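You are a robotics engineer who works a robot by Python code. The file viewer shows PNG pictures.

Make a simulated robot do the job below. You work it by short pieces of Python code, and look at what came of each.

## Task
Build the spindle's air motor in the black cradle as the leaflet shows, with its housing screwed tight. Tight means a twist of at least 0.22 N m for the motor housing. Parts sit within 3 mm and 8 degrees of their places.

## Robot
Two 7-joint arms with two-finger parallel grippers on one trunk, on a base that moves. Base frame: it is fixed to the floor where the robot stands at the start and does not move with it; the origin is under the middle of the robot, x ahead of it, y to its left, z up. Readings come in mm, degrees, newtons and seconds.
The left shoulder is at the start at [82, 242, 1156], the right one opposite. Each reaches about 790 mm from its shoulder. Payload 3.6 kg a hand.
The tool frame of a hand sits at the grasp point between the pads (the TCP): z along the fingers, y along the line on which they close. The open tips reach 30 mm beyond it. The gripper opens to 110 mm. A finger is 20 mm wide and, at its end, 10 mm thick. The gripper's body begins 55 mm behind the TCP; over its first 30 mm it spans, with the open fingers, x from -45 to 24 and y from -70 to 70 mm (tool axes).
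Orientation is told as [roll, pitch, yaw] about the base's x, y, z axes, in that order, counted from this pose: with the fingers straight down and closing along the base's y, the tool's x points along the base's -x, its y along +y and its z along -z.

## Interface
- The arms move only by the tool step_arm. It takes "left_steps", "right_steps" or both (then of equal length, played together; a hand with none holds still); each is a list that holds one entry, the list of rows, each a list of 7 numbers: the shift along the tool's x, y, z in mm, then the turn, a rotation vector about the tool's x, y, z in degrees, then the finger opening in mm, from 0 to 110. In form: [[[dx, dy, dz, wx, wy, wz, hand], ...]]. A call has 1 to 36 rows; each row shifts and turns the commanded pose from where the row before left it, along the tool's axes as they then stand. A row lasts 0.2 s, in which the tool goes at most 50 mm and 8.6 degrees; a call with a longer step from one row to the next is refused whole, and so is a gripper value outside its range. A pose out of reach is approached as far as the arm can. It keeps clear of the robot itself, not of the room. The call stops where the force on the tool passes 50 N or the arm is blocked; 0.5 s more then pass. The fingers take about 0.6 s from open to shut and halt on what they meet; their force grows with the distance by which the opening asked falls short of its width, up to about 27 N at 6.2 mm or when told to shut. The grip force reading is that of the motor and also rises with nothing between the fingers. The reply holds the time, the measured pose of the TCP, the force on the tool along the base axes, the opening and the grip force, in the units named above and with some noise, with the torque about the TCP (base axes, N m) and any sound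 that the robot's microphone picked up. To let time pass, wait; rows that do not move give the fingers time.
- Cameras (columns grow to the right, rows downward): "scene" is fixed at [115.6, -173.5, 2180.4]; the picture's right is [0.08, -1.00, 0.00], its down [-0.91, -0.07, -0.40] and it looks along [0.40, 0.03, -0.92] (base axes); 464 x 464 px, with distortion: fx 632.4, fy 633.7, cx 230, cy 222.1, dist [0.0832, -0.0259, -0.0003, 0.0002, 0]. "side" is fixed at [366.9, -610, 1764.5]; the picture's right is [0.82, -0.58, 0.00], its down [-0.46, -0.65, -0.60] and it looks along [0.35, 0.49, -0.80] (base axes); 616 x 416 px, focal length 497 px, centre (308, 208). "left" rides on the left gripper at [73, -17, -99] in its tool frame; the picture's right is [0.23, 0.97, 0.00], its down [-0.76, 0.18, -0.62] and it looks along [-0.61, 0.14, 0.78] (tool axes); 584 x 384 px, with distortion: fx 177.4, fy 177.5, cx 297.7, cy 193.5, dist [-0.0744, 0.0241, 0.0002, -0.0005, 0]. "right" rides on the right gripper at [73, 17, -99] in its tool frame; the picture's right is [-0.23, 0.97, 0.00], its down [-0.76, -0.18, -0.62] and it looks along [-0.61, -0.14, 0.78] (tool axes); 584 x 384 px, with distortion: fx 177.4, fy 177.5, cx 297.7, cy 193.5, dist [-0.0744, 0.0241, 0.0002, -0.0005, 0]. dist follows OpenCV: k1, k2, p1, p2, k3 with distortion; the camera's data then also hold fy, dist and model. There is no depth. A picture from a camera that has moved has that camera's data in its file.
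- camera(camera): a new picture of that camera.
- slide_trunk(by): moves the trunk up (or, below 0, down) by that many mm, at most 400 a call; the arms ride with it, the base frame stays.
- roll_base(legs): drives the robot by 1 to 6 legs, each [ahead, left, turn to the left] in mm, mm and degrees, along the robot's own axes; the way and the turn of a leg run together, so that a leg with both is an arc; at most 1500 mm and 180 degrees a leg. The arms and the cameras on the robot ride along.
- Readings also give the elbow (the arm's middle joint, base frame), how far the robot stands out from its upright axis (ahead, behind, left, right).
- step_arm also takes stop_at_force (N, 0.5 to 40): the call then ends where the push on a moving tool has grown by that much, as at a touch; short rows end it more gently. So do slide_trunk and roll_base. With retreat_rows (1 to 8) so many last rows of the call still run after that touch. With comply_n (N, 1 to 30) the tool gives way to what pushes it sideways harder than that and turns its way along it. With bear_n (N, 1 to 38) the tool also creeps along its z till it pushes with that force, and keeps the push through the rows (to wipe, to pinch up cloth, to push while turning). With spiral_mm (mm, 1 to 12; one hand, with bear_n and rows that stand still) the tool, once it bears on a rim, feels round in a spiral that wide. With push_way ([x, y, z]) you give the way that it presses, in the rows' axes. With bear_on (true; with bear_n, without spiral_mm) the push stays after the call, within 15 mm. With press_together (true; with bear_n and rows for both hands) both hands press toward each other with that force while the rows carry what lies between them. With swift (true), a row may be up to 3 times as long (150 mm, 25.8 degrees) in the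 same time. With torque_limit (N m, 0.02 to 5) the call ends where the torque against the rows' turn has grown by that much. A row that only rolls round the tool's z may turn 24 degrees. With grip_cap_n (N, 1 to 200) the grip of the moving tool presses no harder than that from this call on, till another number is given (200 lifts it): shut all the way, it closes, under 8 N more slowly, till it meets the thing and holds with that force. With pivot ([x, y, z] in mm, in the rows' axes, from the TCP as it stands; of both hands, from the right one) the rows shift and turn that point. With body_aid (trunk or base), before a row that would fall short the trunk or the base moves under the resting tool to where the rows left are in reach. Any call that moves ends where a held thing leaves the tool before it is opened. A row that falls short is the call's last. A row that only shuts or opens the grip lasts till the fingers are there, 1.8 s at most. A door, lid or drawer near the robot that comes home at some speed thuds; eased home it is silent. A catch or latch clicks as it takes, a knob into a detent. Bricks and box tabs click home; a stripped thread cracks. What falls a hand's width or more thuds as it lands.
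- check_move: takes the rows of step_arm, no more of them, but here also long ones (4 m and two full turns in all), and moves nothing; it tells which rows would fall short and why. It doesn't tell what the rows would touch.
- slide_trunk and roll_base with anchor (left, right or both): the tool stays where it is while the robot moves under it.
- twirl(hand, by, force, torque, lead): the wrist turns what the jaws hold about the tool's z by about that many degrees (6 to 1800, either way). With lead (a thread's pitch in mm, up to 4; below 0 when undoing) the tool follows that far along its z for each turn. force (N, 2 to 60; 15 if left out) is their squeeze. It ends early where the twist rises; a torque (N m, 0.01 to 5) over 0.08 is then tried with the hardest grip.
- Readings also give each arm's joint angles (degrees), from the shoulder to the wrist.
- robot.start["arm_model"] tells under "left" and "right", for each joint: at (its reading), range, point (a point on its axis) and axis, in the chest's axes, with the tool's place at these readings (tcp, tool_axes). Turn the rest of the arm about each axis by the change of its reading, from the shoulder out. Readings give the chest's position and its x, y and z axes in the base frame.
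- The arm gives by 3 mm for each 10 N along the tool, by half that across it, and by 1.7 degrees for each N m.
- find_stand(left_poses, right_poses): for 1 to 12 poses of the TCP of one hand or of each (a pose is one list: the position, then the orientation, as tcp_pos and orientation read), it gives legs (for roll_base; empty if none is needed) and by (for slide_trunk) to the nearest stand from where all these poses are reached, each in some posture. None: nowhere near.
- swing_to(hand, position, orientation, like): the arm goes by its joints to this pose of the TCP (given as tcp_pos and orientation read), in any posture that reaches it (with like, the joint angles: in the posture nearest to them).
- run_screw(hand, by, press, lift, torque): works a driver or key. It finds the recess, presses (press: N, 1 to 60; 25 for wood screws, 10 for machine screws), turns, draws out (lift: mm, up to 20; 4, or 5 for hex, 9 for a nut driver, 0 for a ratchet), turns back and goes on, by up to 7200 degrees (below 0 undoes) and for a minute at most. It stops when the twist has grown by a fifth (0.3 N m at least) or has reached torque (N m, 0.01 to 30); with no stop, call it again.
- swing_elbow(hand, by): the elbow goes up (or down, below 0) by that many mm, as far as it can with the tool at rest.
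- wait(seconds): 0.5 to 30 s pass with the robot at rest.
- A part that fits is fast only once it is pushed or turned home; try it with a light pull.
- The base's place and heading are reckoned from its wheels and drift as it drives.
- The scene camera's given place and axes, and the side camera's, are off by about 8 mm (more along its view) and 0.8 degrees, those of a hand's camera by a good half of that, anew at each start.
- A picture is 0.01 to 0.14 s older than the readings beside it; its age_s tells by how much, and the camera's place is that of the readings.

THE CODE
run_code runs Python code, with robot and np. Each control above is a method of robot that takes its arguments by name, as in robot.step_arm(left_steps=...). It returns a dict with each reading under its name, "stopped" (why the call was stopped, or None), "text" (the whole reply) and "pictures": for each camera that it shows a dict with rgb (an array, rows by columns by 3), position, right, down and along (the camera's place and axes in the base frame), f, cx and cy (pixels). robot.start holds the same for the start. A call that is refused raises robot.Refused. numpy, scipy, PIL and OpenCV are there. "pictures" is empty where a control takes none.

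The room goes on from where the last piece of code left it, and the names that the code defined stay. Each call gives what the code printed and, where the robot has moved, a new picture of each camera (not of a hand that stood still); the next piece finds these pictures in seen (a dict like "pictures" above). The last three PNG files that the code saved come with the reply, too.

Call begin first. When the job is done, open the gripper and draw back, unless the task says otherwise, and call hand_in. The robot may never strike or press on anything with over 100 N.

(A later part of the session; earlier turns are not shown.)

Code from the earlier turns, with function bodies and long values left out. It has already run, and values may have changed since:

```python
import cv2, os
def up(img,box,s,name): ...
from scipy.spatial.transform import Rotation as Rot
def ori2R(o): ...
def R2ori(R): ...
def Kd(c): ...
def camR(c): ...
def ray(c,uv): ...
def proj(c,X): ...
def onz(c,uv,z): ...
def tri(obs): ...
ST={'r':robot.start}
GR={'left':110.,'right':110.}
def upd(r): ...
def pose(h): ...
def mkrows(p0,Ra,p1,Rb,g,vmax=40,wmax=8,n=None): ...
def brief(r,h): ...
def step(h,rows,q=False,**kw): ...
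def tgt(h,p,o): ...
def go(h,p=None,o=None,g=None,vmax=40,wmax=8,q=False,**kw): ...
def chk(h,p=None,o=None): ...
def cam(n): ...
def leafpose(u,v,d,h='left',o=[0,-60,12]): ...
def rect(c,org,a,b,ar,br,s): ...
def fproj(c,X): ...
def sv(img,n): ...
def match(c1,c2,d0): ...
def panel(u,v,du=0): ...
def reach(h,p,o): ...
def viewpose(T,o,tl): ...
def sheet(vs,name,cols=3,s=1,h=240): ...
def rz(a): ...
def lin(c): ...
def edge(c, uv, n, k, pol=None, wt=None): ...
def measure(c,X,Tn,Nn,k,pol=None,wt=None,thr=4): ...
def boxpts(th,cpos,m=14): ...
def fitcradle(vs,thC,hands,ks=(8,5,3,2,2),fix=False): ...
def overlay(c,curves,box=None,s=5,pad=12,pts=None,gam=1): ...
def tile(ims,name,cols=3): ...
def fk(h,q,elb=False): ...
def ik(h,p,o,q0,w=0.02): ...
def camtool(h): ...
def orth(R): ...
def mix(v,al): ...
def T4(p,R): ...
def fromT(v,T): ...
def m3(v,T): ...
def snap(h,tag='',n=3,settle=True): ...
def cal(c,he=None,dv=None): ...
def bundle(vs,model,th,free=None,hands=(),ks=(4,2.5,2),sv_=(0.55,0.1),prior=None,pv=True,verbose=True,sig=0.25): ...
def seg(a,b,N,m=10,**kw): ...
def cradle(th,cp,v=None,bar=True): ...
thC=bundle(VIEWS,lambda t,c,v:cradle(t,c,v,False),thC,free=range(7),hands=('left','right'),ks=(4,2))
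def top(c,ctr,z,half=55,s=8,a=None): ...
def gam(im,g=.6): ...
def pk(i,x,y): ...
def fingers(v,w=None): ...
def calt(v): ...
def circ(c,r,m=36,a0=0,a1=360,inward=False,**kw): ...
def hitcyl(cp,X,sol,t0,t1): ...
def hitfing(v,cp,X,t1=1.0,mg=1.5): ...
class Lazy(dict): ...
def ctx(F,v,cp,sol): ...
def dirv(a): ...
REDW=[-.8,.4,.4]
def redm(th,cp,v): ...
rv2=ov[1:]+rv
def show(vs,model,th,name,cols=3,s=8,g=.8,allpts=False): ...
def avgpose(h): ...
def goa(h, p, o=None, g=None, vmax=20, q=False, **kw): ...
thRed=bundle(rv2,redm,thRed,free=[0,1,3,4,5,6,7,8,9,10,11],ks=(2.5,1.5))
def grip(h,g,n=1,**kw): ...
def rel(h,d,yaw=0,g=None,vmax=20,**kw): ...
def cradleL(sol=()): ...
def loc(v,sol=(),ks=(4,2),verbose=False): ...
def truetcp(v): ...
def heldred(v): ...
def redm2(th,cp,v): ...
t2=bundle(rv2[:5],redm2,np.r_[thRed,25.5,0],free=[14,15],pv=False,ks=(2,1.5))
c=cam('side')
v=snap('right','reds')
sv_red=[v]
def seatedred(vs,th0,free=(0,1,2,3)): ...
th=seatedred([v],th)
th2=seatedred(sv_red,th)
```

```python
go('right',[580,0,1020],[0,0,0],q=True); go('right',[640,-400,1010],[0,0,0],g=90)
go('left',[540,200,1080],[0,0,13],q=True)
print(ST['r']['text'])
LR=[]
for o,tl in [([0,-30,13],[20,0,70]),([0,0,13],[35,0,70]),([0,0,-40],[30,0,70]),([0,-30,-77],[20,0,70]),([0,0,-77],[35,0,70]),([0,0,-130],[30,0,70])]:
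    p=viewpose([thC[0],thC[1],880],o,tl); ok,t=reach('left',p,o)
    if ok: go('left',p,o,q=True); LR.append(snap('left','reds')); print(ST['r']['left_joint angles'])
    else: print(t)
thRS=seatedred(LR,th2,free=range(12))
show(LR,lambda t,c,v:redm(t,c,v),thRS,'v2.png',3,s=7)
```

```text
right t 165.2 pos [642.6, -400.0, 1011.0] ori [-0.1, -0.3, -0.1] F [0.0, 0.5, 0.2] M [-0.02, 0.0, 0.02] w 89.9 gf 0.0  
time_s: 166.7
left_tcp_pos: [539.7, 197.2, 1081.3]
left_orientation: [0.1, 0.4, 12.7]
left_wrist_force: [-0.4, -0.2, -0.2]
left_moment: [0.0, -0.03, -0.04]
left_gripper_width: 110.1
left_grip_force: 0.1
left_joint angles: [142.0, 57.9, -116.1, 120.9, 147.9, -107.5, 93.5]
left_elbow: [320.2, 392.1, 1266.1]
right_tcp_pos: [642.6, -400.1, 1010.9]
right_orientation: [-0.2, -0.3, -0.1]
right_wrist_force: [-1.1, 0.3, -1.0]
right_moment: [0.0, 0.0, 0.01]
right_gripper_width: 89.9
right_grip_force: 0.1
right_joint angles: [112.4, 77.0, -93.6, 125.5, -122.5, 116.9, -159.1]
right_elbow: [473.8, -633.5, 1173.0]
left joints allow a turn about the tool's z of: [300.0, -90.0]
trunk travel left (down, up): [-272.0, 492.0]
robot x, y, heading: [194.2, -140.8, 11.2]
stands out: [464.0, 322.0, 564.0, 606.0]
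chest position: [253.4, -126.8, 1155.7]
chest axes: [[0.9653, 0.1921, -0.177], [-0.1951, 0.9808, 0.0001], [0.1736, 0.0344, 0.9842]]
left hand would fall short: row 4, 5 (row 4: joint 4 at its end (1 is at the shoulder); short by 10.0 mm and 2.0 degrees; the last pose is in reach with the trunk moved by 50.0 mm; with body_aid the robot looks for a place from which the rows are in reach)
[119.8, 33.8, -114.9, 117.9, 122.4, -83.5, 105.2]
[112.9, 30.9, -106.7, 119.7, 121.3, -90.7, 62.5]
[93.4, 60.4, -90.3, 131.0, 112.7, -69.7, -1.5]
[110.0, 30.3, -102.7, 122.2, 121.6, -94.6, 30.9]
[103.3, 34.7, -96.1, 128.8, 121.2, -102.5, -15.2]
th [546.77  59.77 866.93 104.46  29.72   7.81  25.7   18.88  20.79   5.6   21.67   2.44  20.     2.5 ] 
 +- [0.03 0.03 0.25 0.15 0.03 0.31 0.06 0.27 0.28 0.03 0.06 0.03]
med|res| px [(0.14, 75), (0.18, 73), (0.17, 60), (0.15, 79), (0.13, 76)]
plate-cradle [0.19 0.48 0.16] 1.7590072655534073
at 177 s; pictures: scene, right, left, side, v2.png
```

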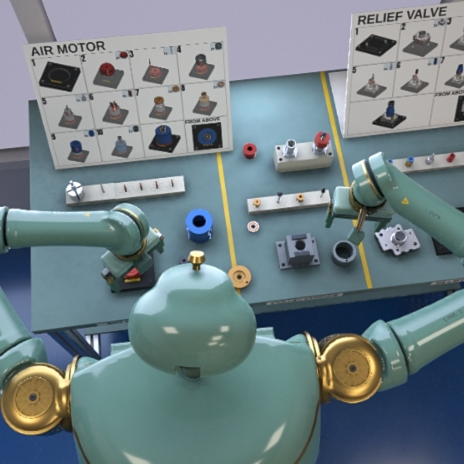

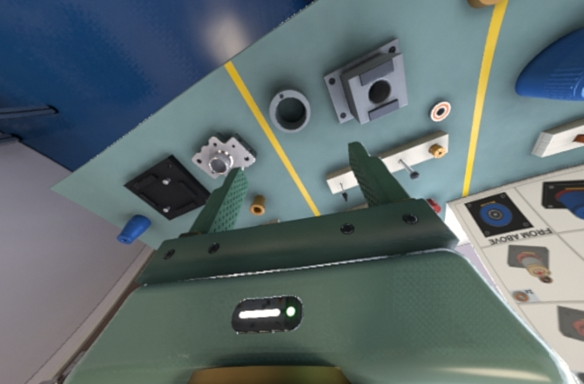

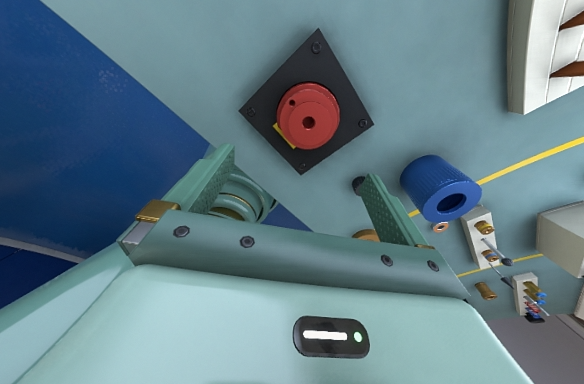

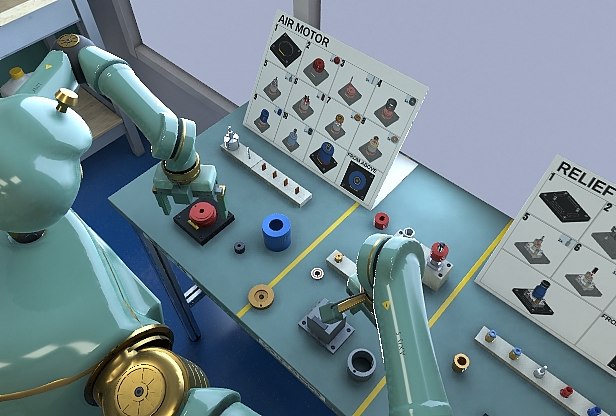

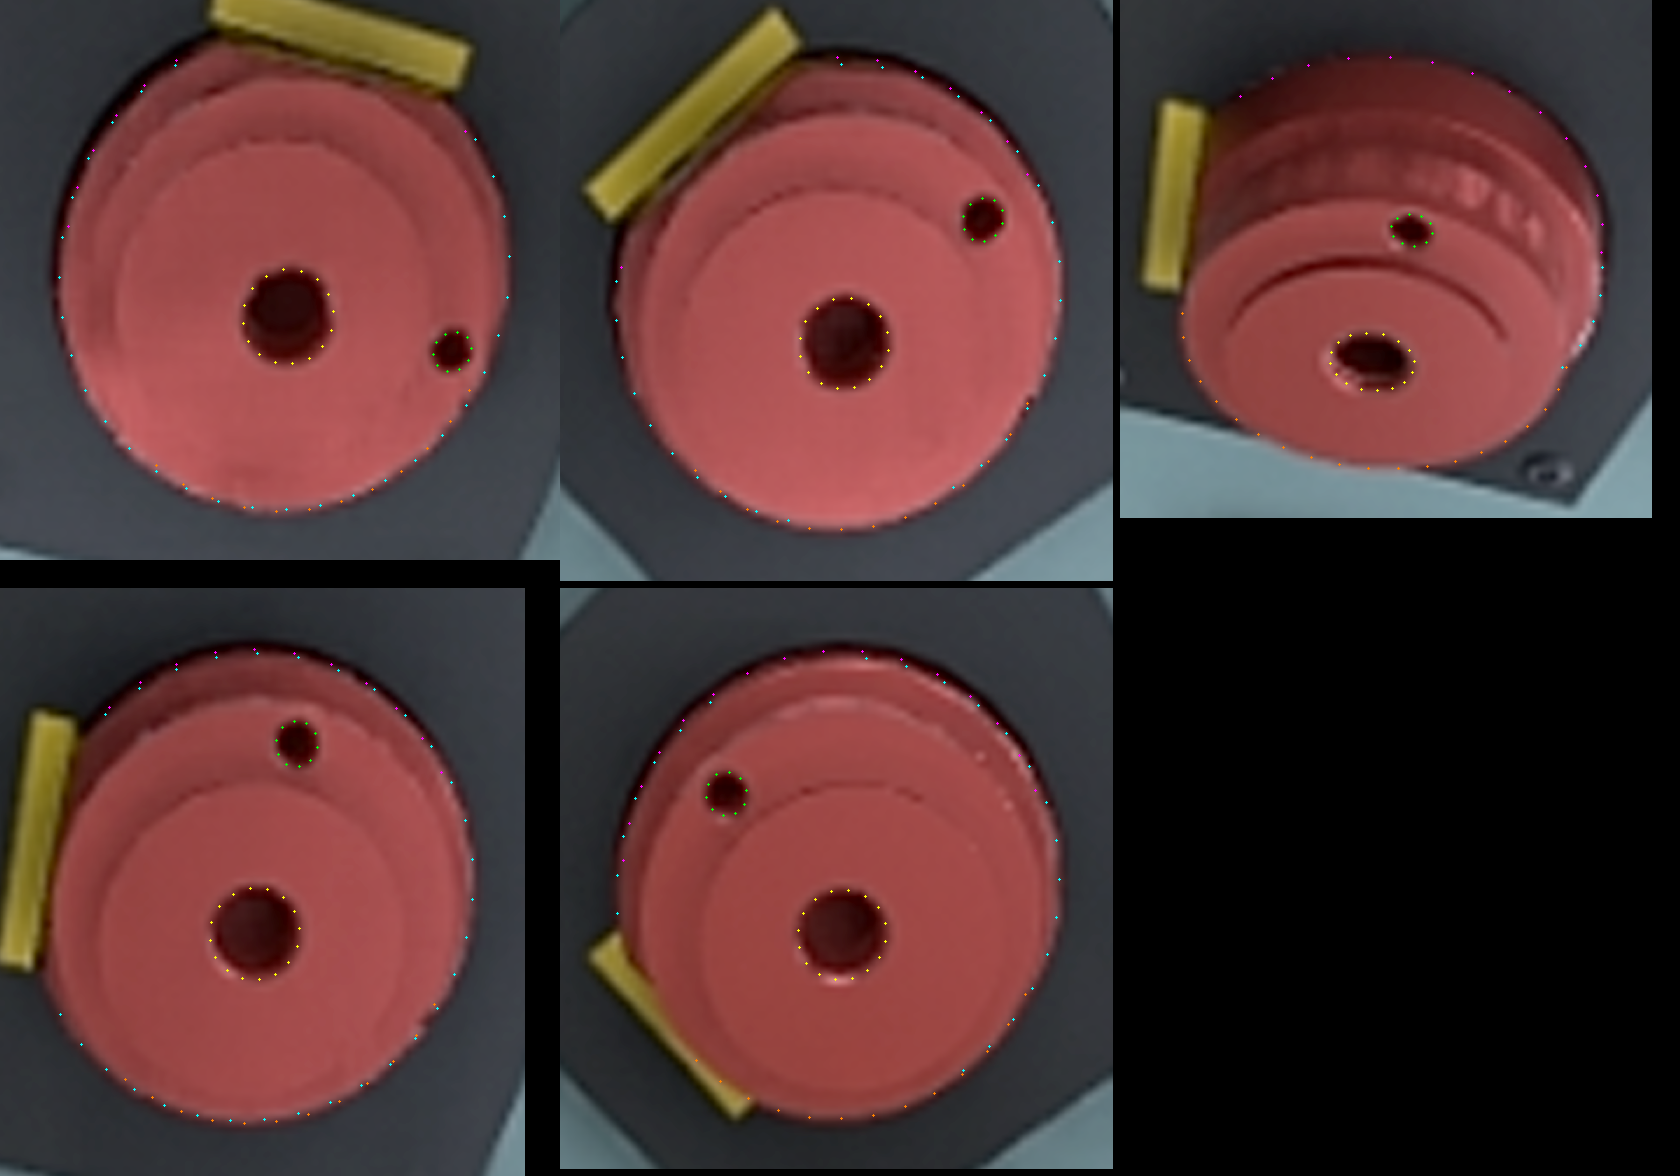

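```python
go('left',[600,100,990],[0,0,-60],q=True)
RK=[]
for p,o in [([690,170,975],[0,0,12]),([730,190,975],[0,0,12]),([740,110,975],[0,0,12]),([750,30,975],[0,0,12]),([725,110,975],[0,0,-78]),([712,180,975],[0,0,-78])]:
    ok,t=reach('left',p,o)
    if ok: go('left',p,o,q=True); RK.append(snap('left','rack')); print(ST['r']['left_joint angles'])
    else: print(t)
tile([cv2.resize(v['rgb'][:230,100:480],None,fx=2.5,fy=2.5,interpolation=cv2.INTER_CUBIC) for v in RK],'v1.png',2)
```

```text
[119.1, 35.2, -116.0, 89.5, 132.7, -90.1, 76.0]
[115.9, 31.0, -114.6, 76.1, 134.8, -93.2, 69.3]
[115.2, 21.4, -113.3, 74.2, 136.0, -92.4, 76.1]
[113.8, 9.8, -111.6, 67.6, 138.1, -92.9, 81.4]
[104.7, 25.9, -95.4, 78.9, 128.2, -106.0, -2.5]
[103.5, 35.6, -94.0, 81.6, 127.3, -107.2, -9.2]
at 191 s; pictures: scene, left, side, v1.png
```

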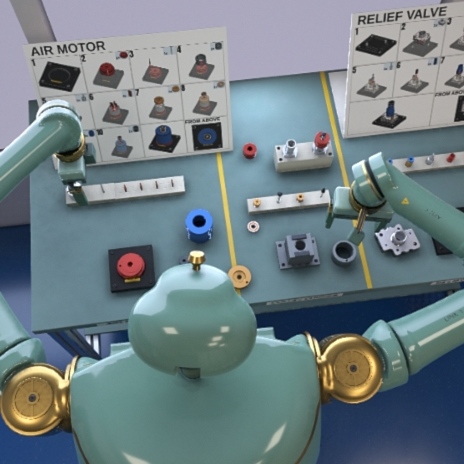

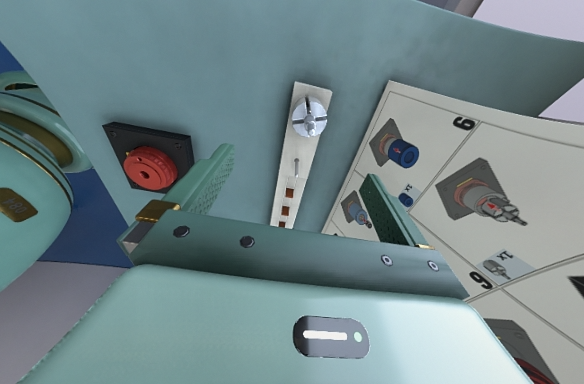

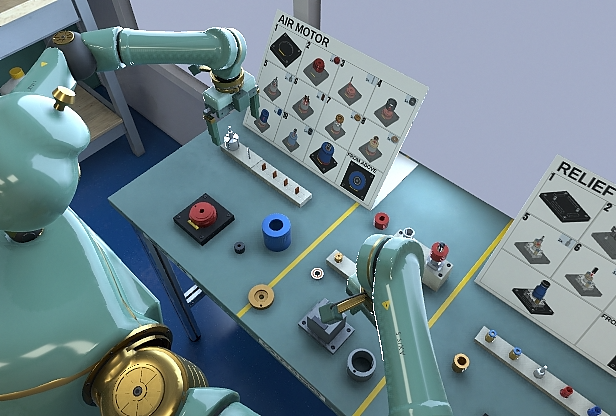

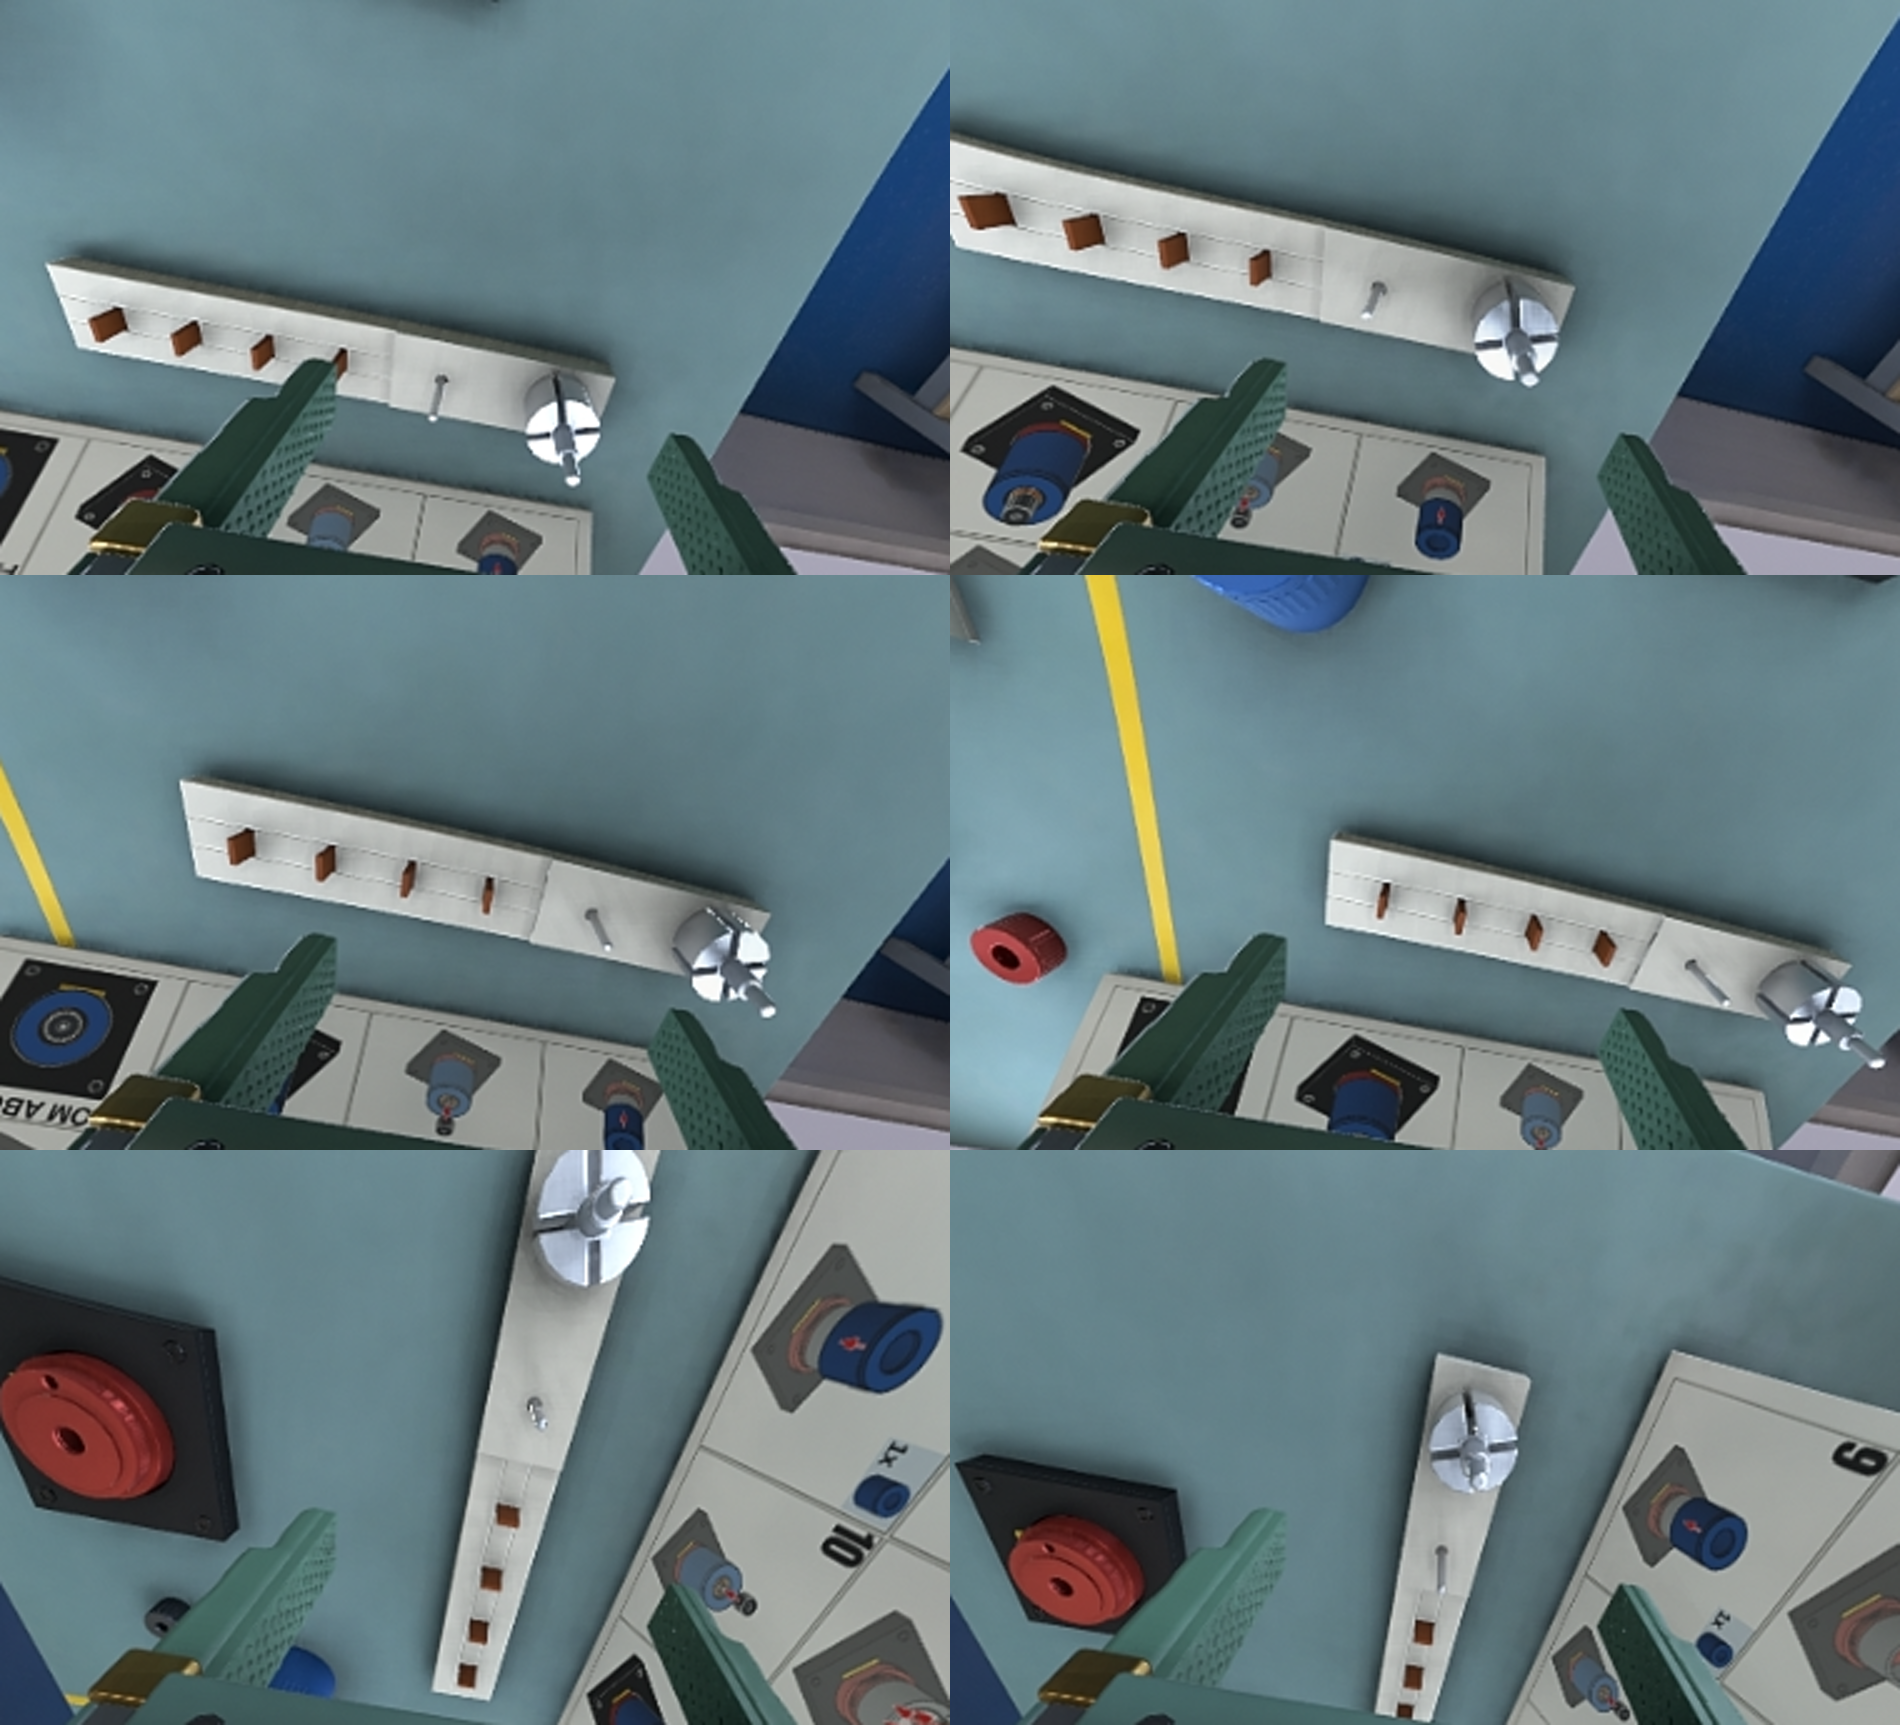

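```python
def pr(i,x,y): return (cal(RK[i]),((x%950)/2.5+100-.3,(y%575)/2.5-.3))
Q={'pintop':[pr(0,433,418),pr(1,1367,315),pr(2,609,946),pr(3,1726,1002),pr(4,541,1423),pr(5,1441,1588)],
'pinbase':[pr(0,441,380),pr(1,1380,288),pr(2,591,913),pr(3,1691,965),pr(4,535,1405),pr(5,1442,1552)],
'rotortip':[pr(0,573,480),pr(1,1529,378),pr(2,768,1011),pr(3,1878,1061),pr(4,618,1191),pr(5,1480,1482)],
'rotorbody':[pr(0,563,430),pr(1,1517,337),pr(2,731,967),pr(3,1823,1013),pr(4,594,1217),pr(5,1474,1448)],
'v4top':[pr(0,95,331),pr(2,233,853),pr(3,1380,908),pr(4,467,1682)],
'v1top':[pr(1,1254,275),pr(2,486,902),pr(3,1610,956),pr(4,507,1524),pr(5,1423,1641)],
'rackcorner':[pr(0,48,262),pr(2,181,780),pr(3,1332,838),pr(4,434,1692)],
'rackcorner2':[pr(0,614,378),pr(1,1575,289),pr(2,770,914),pr(3,1851,963),pr(5,1438,1354)],
'leafcorner':[pr(0,590,511),pr(1,1545,457),pr(5,1673,1351)]}
for k,o in Q.items():
    X,e=tri(o); print(k,X,np.array(e))
pt=tri(Q['pintop'])[0]; pb=tri(Q['pinbase'])[0]
tile([overlay(cal(v),[np.array([pt,pb])],s=12,pad=10) for v in RK],'v1.png',3)
```

```text
pintop [721.03 150.39 904.55] [0.86 0.74 0.74 0.64 1.07 0.29]
pinbase [721.07 149.87 867.55] [0.32 1.38 1.07 0.81 1.74 1.14]
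rotortip [707.92 208.75 932.46] [0.74 0.78 0.21 1.45 0.98 1.12]
rotorbody [707.51 209.08 895.11] [0.3  1.52 0.58 1.94 2.08 1.17]
v4top [757.3   -5.02 879.3 ] [1.05 0.55 0.58 1.08]
v1top [732.37 100.86 881.19] [0.34 0.87 1.1  0.83 0.17]
rackcorner [743.33 -35.51 863.13] [0.73 0.66 1.48 2.55]
rackcorner2 [682.93 229.17 866.04] [1.16 0.45 0.16 1.4  0.46]
leafcorner [773.37 273.33 854.78] [0.49 0.95 0.64]
at 191 s; pictures: v1.png
```

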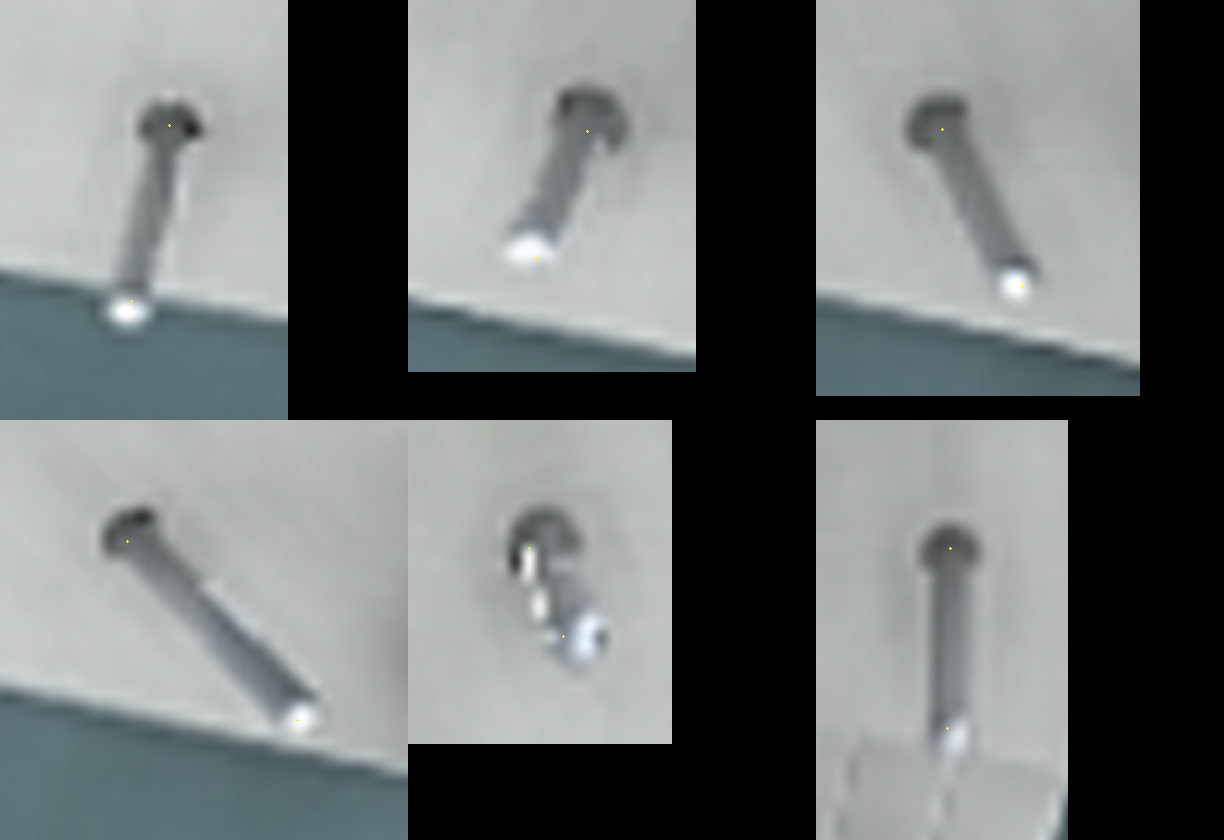

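```python
go('left',[660,150,975],[0,0,12],q=True)
FV=[]
for g in (40,14,0):
    grip('left',g,3,q=True); FV.append(snap('left','fing')); print(FV[-1]['w'])
tile([overlay(calt(v),fingers(v),box=(255,130,345,250),s=7,gam=.7) for v in FV],'v1.png',3)
```

```text
40.7
13.6
0.2
at 199 s; pictures: scene, left, side, v1.png
```

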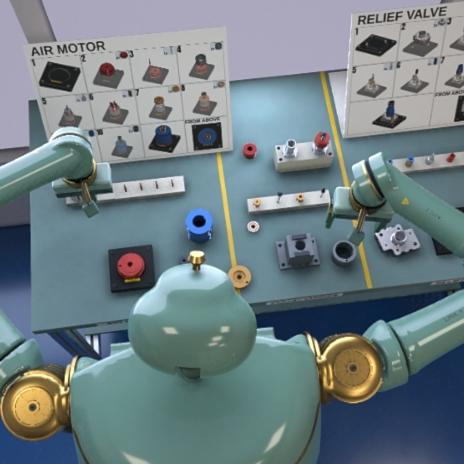

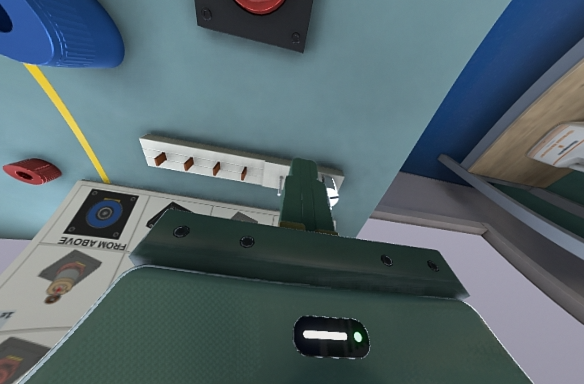

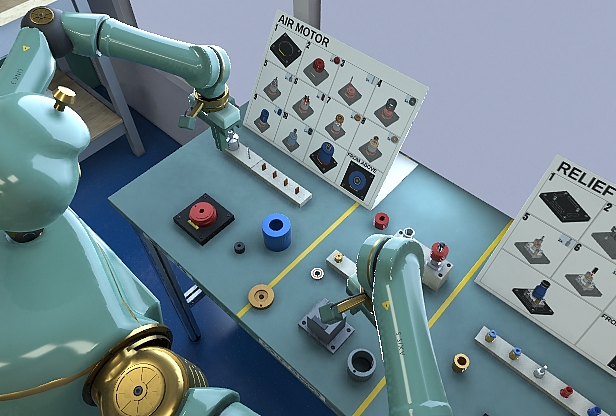

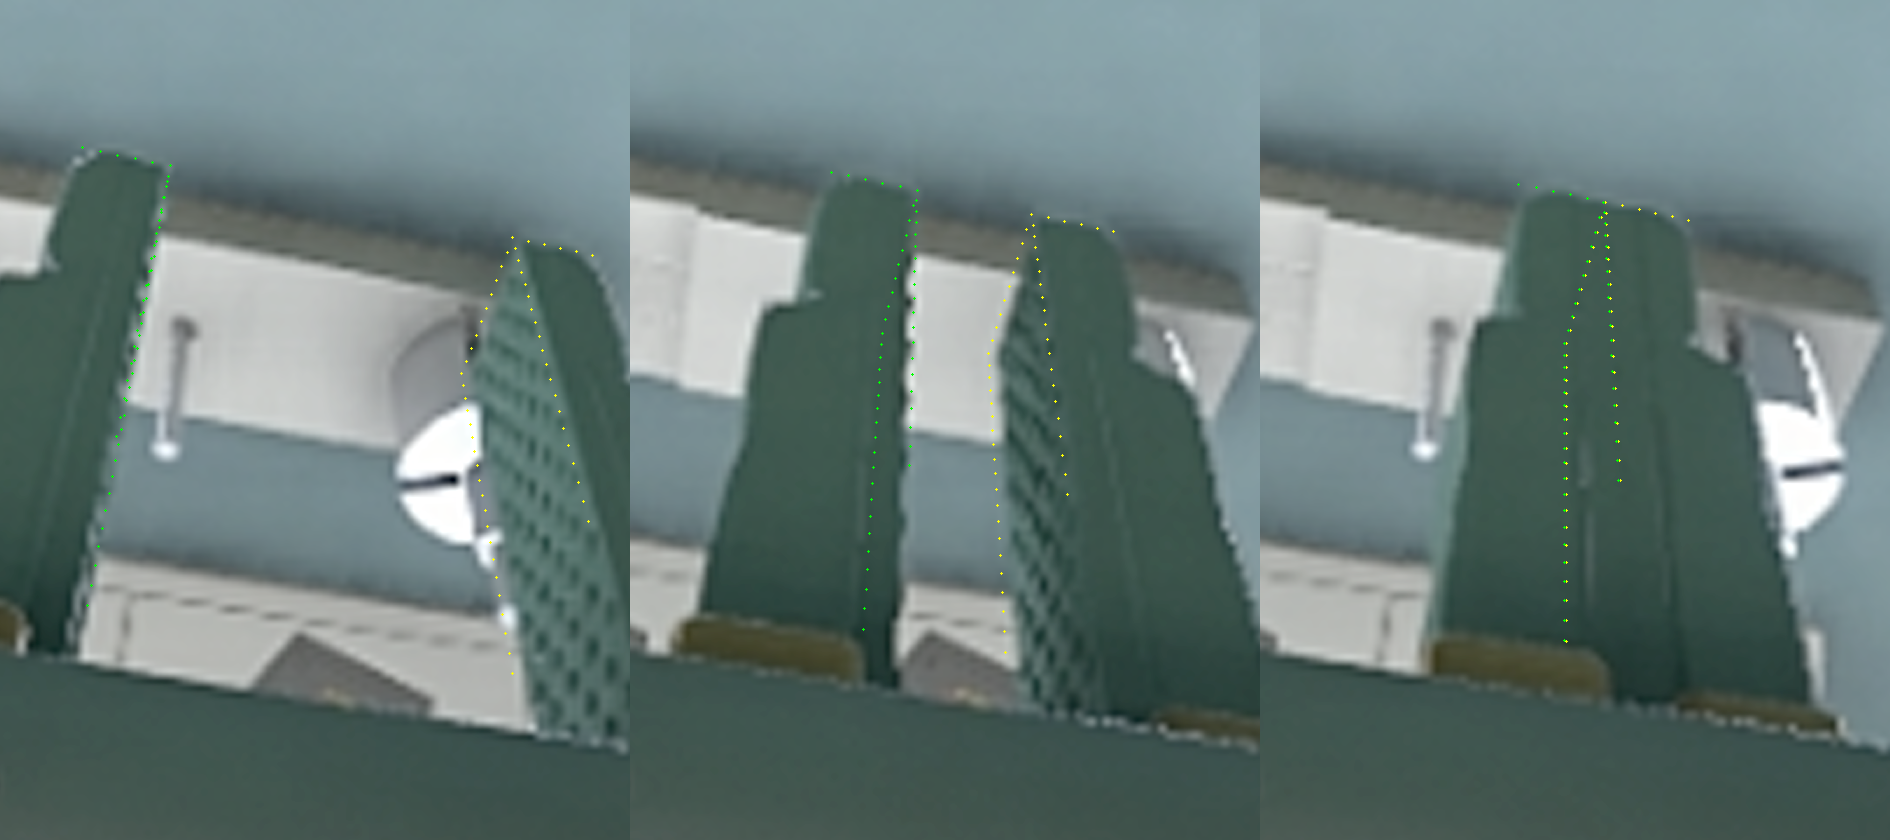

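```python
def rackm(th,cp,v,vanes=(),pin=True,rotor=True):
    x,y,a,hw,l0,l1,z1,z2,ls=th[:9]; u=dirv(a); w=dirv(a+90); o=np.array([x,y,0]); Z=np.array([0,0,1.])
    W=lambda p,q,z:o+u*p+w*q+Z*z
    F=[]
    for sg in (1,-1):
        F.append(seg(W(sg*hw,l0+3,z2),W(sg*hw,ls-5,z2),sg*u,24,pol=-1,thr=12))
        F.append(seg(W(sg*hw,ls+3,z1),W(sg*hw,l1-3,z1),sg*u,20,pol=-1,thr=12))
    F.append(seg(W(-hw+3,l0,z2),W(hw-3,l0,z2),-w,8,pol=-1,thr=12)); F.append(seg(W(-hw+3,l1,z1),W(hw-3,l1,z1),w,8,pol=-1,thr=12))
    F.append(circ(W(0,0,z1),th[9],12,pol=1,thr=8,k=2))
    sol=([(707.7,209,19,866,897),(707.7,209,7,866,935)] if rotor else [])+([(721.1,150.2,3,869,906)] if pin else [])
    for i in vanes:
        c=W(0,-50.6-36.3*i,0); sol.append((c[0],c[1],7,866,882))
    return ctx(F,v,cp,sol)
thK=np.array([721.1,150.2,12.86,20,-186,85.5,866.5,864,-29,3])
mk=lambda t,c,v:rackm(t,c,v,range(4))
thK=bundle(RK,mk,thK,free=[0,1,2,3,4,5,6,7,9],ks=(4,2.5,1.5))
for v in RK: print(v['dv'])
Q={'pintop':[pr(0,433,418),pr(1,1367,315),pr(2,609,946),pr(3,1726,1002),pr(4,541,1423),pr(5,1441,1588)],
'rotortip':[pr(0,573,480),pr(1,1529,378),pr(2,768,1011),pr(3,1878,1061),pr(4,618,1191),pr(5,1480,1482)],
'rotorbody':[pr(0,563,430),pr(1,1517,337),pr(2,731,967),pr(3,1823,1013),pr(4,594,1217),pr(5,1474,1448)],
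'v4top':[pr(0,95,331),pr(2,233,853),pr(3,1380,908),pr(4,467,1682)],
'v1top':[pr(1,1254,275),pr(2,486,902),pr(3,1610,956),pr(4,507,1524),pr(5,1423,1641)]}
for k,o in Q.items():
    X,e=tri(o); print(k,X,np.array(e))
show(RK[:4],mk,thK,'v1.png',2,s=3.2)
```

```text
th [ 721.28  150.08   12.79   20.19 -186.38   85.99  866.52  863.88  -29.      3.17] 
 +- [0.29 0.25 0.04 0.06 0.56 0.28 0.67 0.68 0.06]
med|res| px [(0.08, 90), (0.07, 98), (0.09, 99), (0.08, 97), (0.08, 96), (0.07, 78)]
[-0.68 -0.03  0.23 -0.07  0.04  0.03]
[ 0.65  0.49  0.35 -0.01 -0.01 -0.04]
[ 0.14  0.39  0.28 -0.01 -0.02  0.  ]
[ 0.6  -0.22  0.27 -0.01 -0.06 -0.04]
[-0.7  -0.42 -0.52 -0.06  0.05  0.04]
[-0.   -0.19 -0.61  0.01  0.01 -0.02]
pintop [721.07 150.46 904.56] [0.3  0.09 0.52 0.25 0.04 0.09]
rotortip [707.9  208.76 932.63] [0.45 0.12 0.25 0.89 0.47 0.98]
rotorbody [707.5  209.08 895.27] [0.39 0.73 0.95 1.24 1.05 1.06]
v4top [757.22  -5.15 879.41] [1.04 0.26 0.24 1.33]
v1top [732.5  100.98 881.25] [0.87 0.6  0.39 0.33 0.2 ]
at 199 s; pictures: v1.png
```

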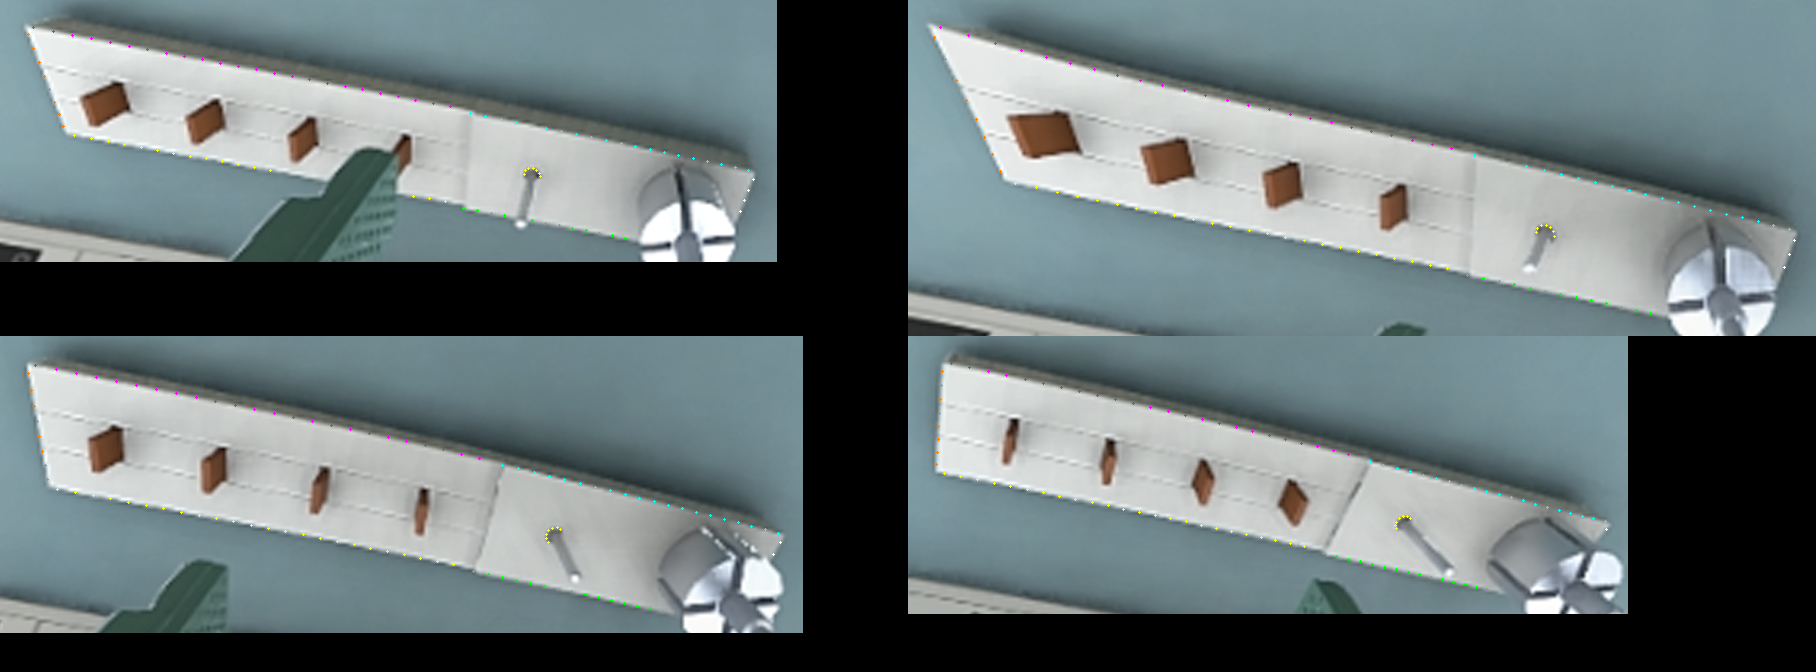

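```python
YOFF={'left':0.4,'right':0.0}
def servo(h,target,o,locf,tol=0.3,n=3,**kw):
    # bring the true grasp point to target, localised in the picture
    for i in range(n):
        v=snap(h,'s'); locf(v); p,R=truetcp(v); p=p+R[:,1]*YOFF[h]; d=np.array(target,float)-p
        w=Rot.from_matrix(ori2R(o)@R.T).as_rotvec()
        print('  err',d,np.degrees(w))
        if (np.abs(d[:2]).max()<tol and abs(d[2])<2*tol and np.degrees(np.linalg.norm(w))<0.4) or i==n-1: return v
        p0,Ra=pose(h); r=step(h,mkrows(p0,Ra,p0+d,Rot.from_rotvec(w).as_matrix()@Ra,GR[h],10),q=True,**kw)
        if r['stopped']: print(r['stopped']); return snap(h,'s')
def lockrack(mk): return lambda v: bundle([v],mk,thK,free=[],ks=(3,1.5),verbose=False)
goa('left',[721.2,150.3,945],[0,0,12.8],g=24)
v=servo('left',[721.2,150.3,940],[0,0,12.8],lockrack(mk),n=2,stop_at_force=3)
rel('left',[0,0,-25.5],stop_at_force=3)
v=servo('left',[721.2,150.3,914.5],[0,0,12.8],lockrack(mk),stop_at_force=3)
sv(overlay(cal(v),[np.array([[721.07,150.46,904.56],[721.28,150.08,866.5]])]+[f['X'][f['vis']] for f in mk(thK,cal(v)['position'],v)],box=(180,80,400,240),s=6,gam=.8),'v1.png')
```

```text
left t 200.8 pos [723.5, 151.6, 944.4] ori [-0.4, -0.1, 12.4] F [0.2, -0.1, 0.7] M [0.01, 0.02, 0.02] w 24.0 gf 0.0  
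  err [-2.18 -1.57 -5.41] [0.33 0.22 0.37]
  err [0.72 0.09 0.69] [-0.18  0.1  -0.16]
left t 203.9 pos [718.7, 149.5, 914.5] ori [0.2, -0.1, 13.0] F [0.0, -0.5, -0.4] M [0.01, -0.03, 0.0] w 24.0 gf 0.0  
  err [1.03 0.14 0.93] [-0.12  0.07 -0.14]
  err [-0.36  0.31  0.6 ] [-0.13  0.12 -0.12]
  err [-0.45  0.51 -0.19] [-0.17 -0.4  -0.15]
at 207 s; pictures: scene, left, side, v1.png
```

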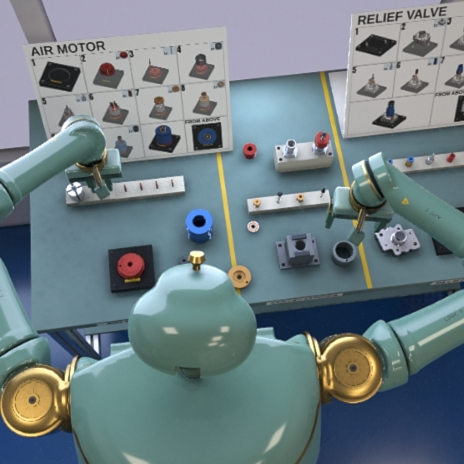

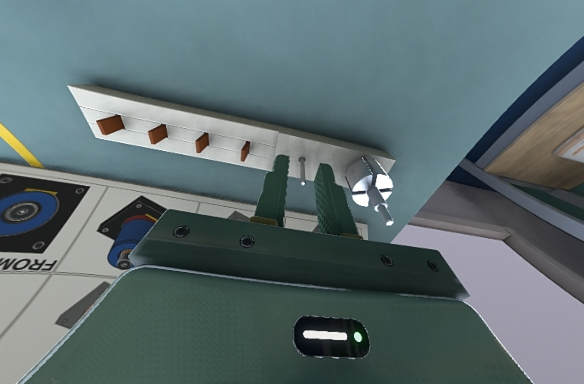

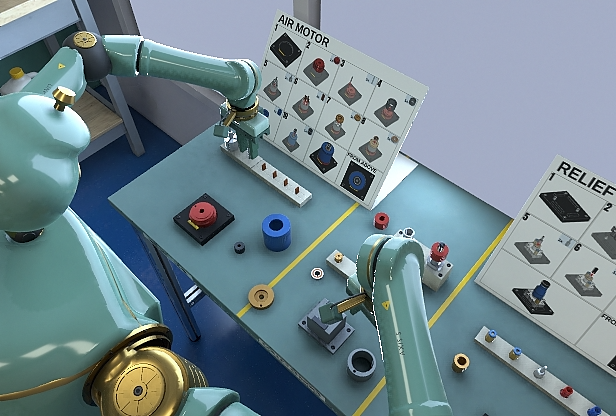

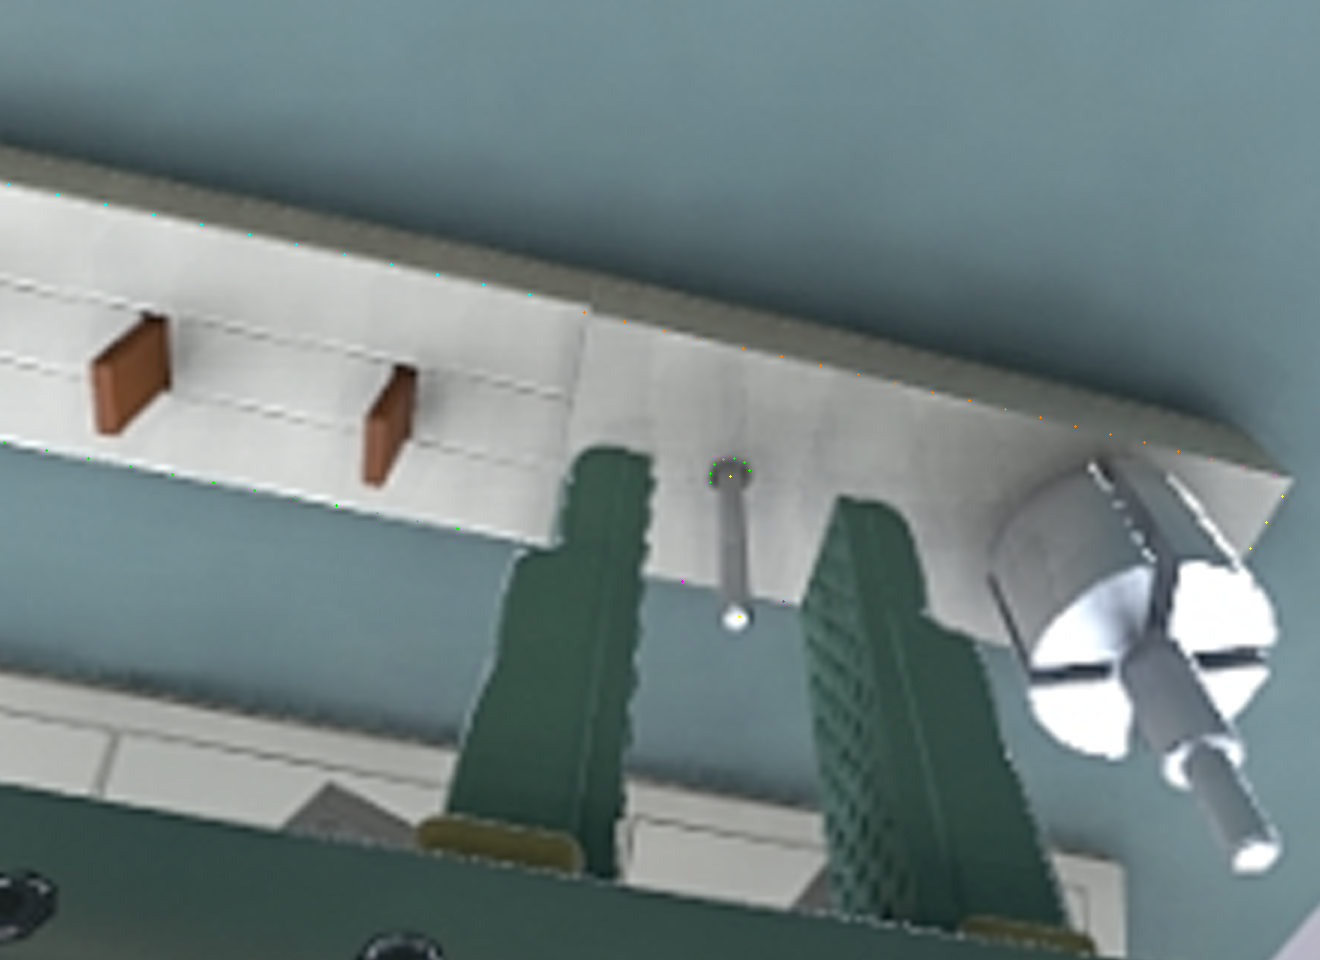

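```python
tp=np.array([721.2,150.3,914.5])+4*dirv(12.8)
vp=servo('left',tp,[0,0,12.8],lockrack(mk),stop_at_force=3)
def force(h,s=1.0):
    r=upd(robot.wait(seconds=s)); return np.array(r[h+'_mean force'])
F0=force('left'); print(F0)
grip('left',9)
grip('left',0,3,grip_cap_n=20)
F=force('left'); print(F,pose('left')[1].T@F)
```

```text
err [ 3.18  1.33 -0.42] [-0.11 -0.36 -0.11]
  err [ 0.49 -0.39 -0.42] [ 0.32  0.1  -0.12]
  err [0.34 0.3  0.85] [-0.15  0.04  0.4 ]
[0.03 0.09 0.13]
left t 211.4 pos [725.8, 150.2, 914.1] ori [0.2, -0.1, 12.4] F [-0.4, 0.6, 0.5] M [0.02, 0.02, -0.01] w 10.1 gf 0.0   left_mean force=[0.09, 0.16, -0.21] right_mean force=[0.35, -0.25, 0.05]
left t 212.8 pos [725.5, 149.9, 913.6] ori [0.2, 0.0, 12.3] F [0.4, -0.1, 1.2] M [0.04, -0.01, 0.02] w 2.7 gf 16.8   left_mean force=[-0.07, -0.02, -0.04] right_mean force=[0.05, 0.08, -0.07]
[-0.11 -0.09  0.01] [ 0.13 -0.06 -0.01]
at 214 s; pictures: scene, left, side
```

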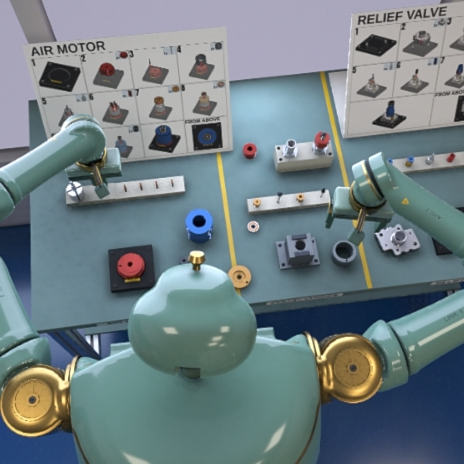

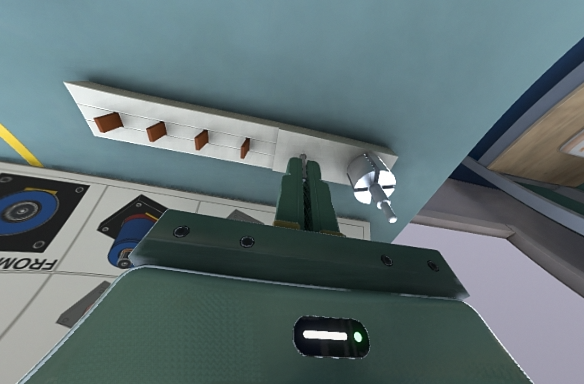

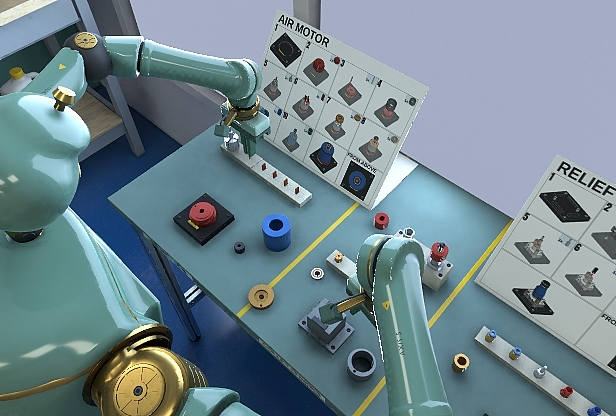

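```python
v=snap('left','pin'); lockrack(mk)(v); p,R=truetcp(v)
pin_base_t=R.T@(np.array([721.28,150.08,866.5])-p); print('pin at rack level, tool',pin_base_t,R2ori(R))
rel('left',[0,0,16],vmax=2,stop_at_force=4)
rel('left',[0,0,40],vmax=10)
go('left',[640,120,975],[0,0,12.5])
v=snap('left','pin')
def toolpts(v,Pt): p,R=truetcp(v); return p+np.atleast_2d(Pt)@R.T
sv(overlay(cal(v),[toolpts(v,[[pin_base_t[0],pin_base_t[1],z] for z in range(40,66,5)])],box=(280,125,325,180),s=18,gam=.8),'v1.png')
```

```text
pin at rack level, tool [ 3.64  0.51 47.3 ] [ 0.19  0.01 12.44]
left t 216.2 pos [725.6, 150.9, 930.1] ori [0.2, 0.0, 12.3] F [-1.1, 0.3, -0.1] M [-0.02, 0.0, 0.03] w 2.7 gf 16.5  
left t 217.4 pos [724.9, 150.7, 970.8] ori [0.2, 0.0, 12.4] F [-0.8, 0.2, 0.0] M [-0.01, 0.0, 0.0] w 2.7 gf 17.1  
left t 218.5 pos [640.1, 120.7, 975.1] ori [0.2, 0.0, 12.4] F [0.0, -0.1, -0.1] M [0.02, 0.05, -0.03] w 2.7 gf 16.6
at 219 s; pictures: scene, left, side, v1.png
```

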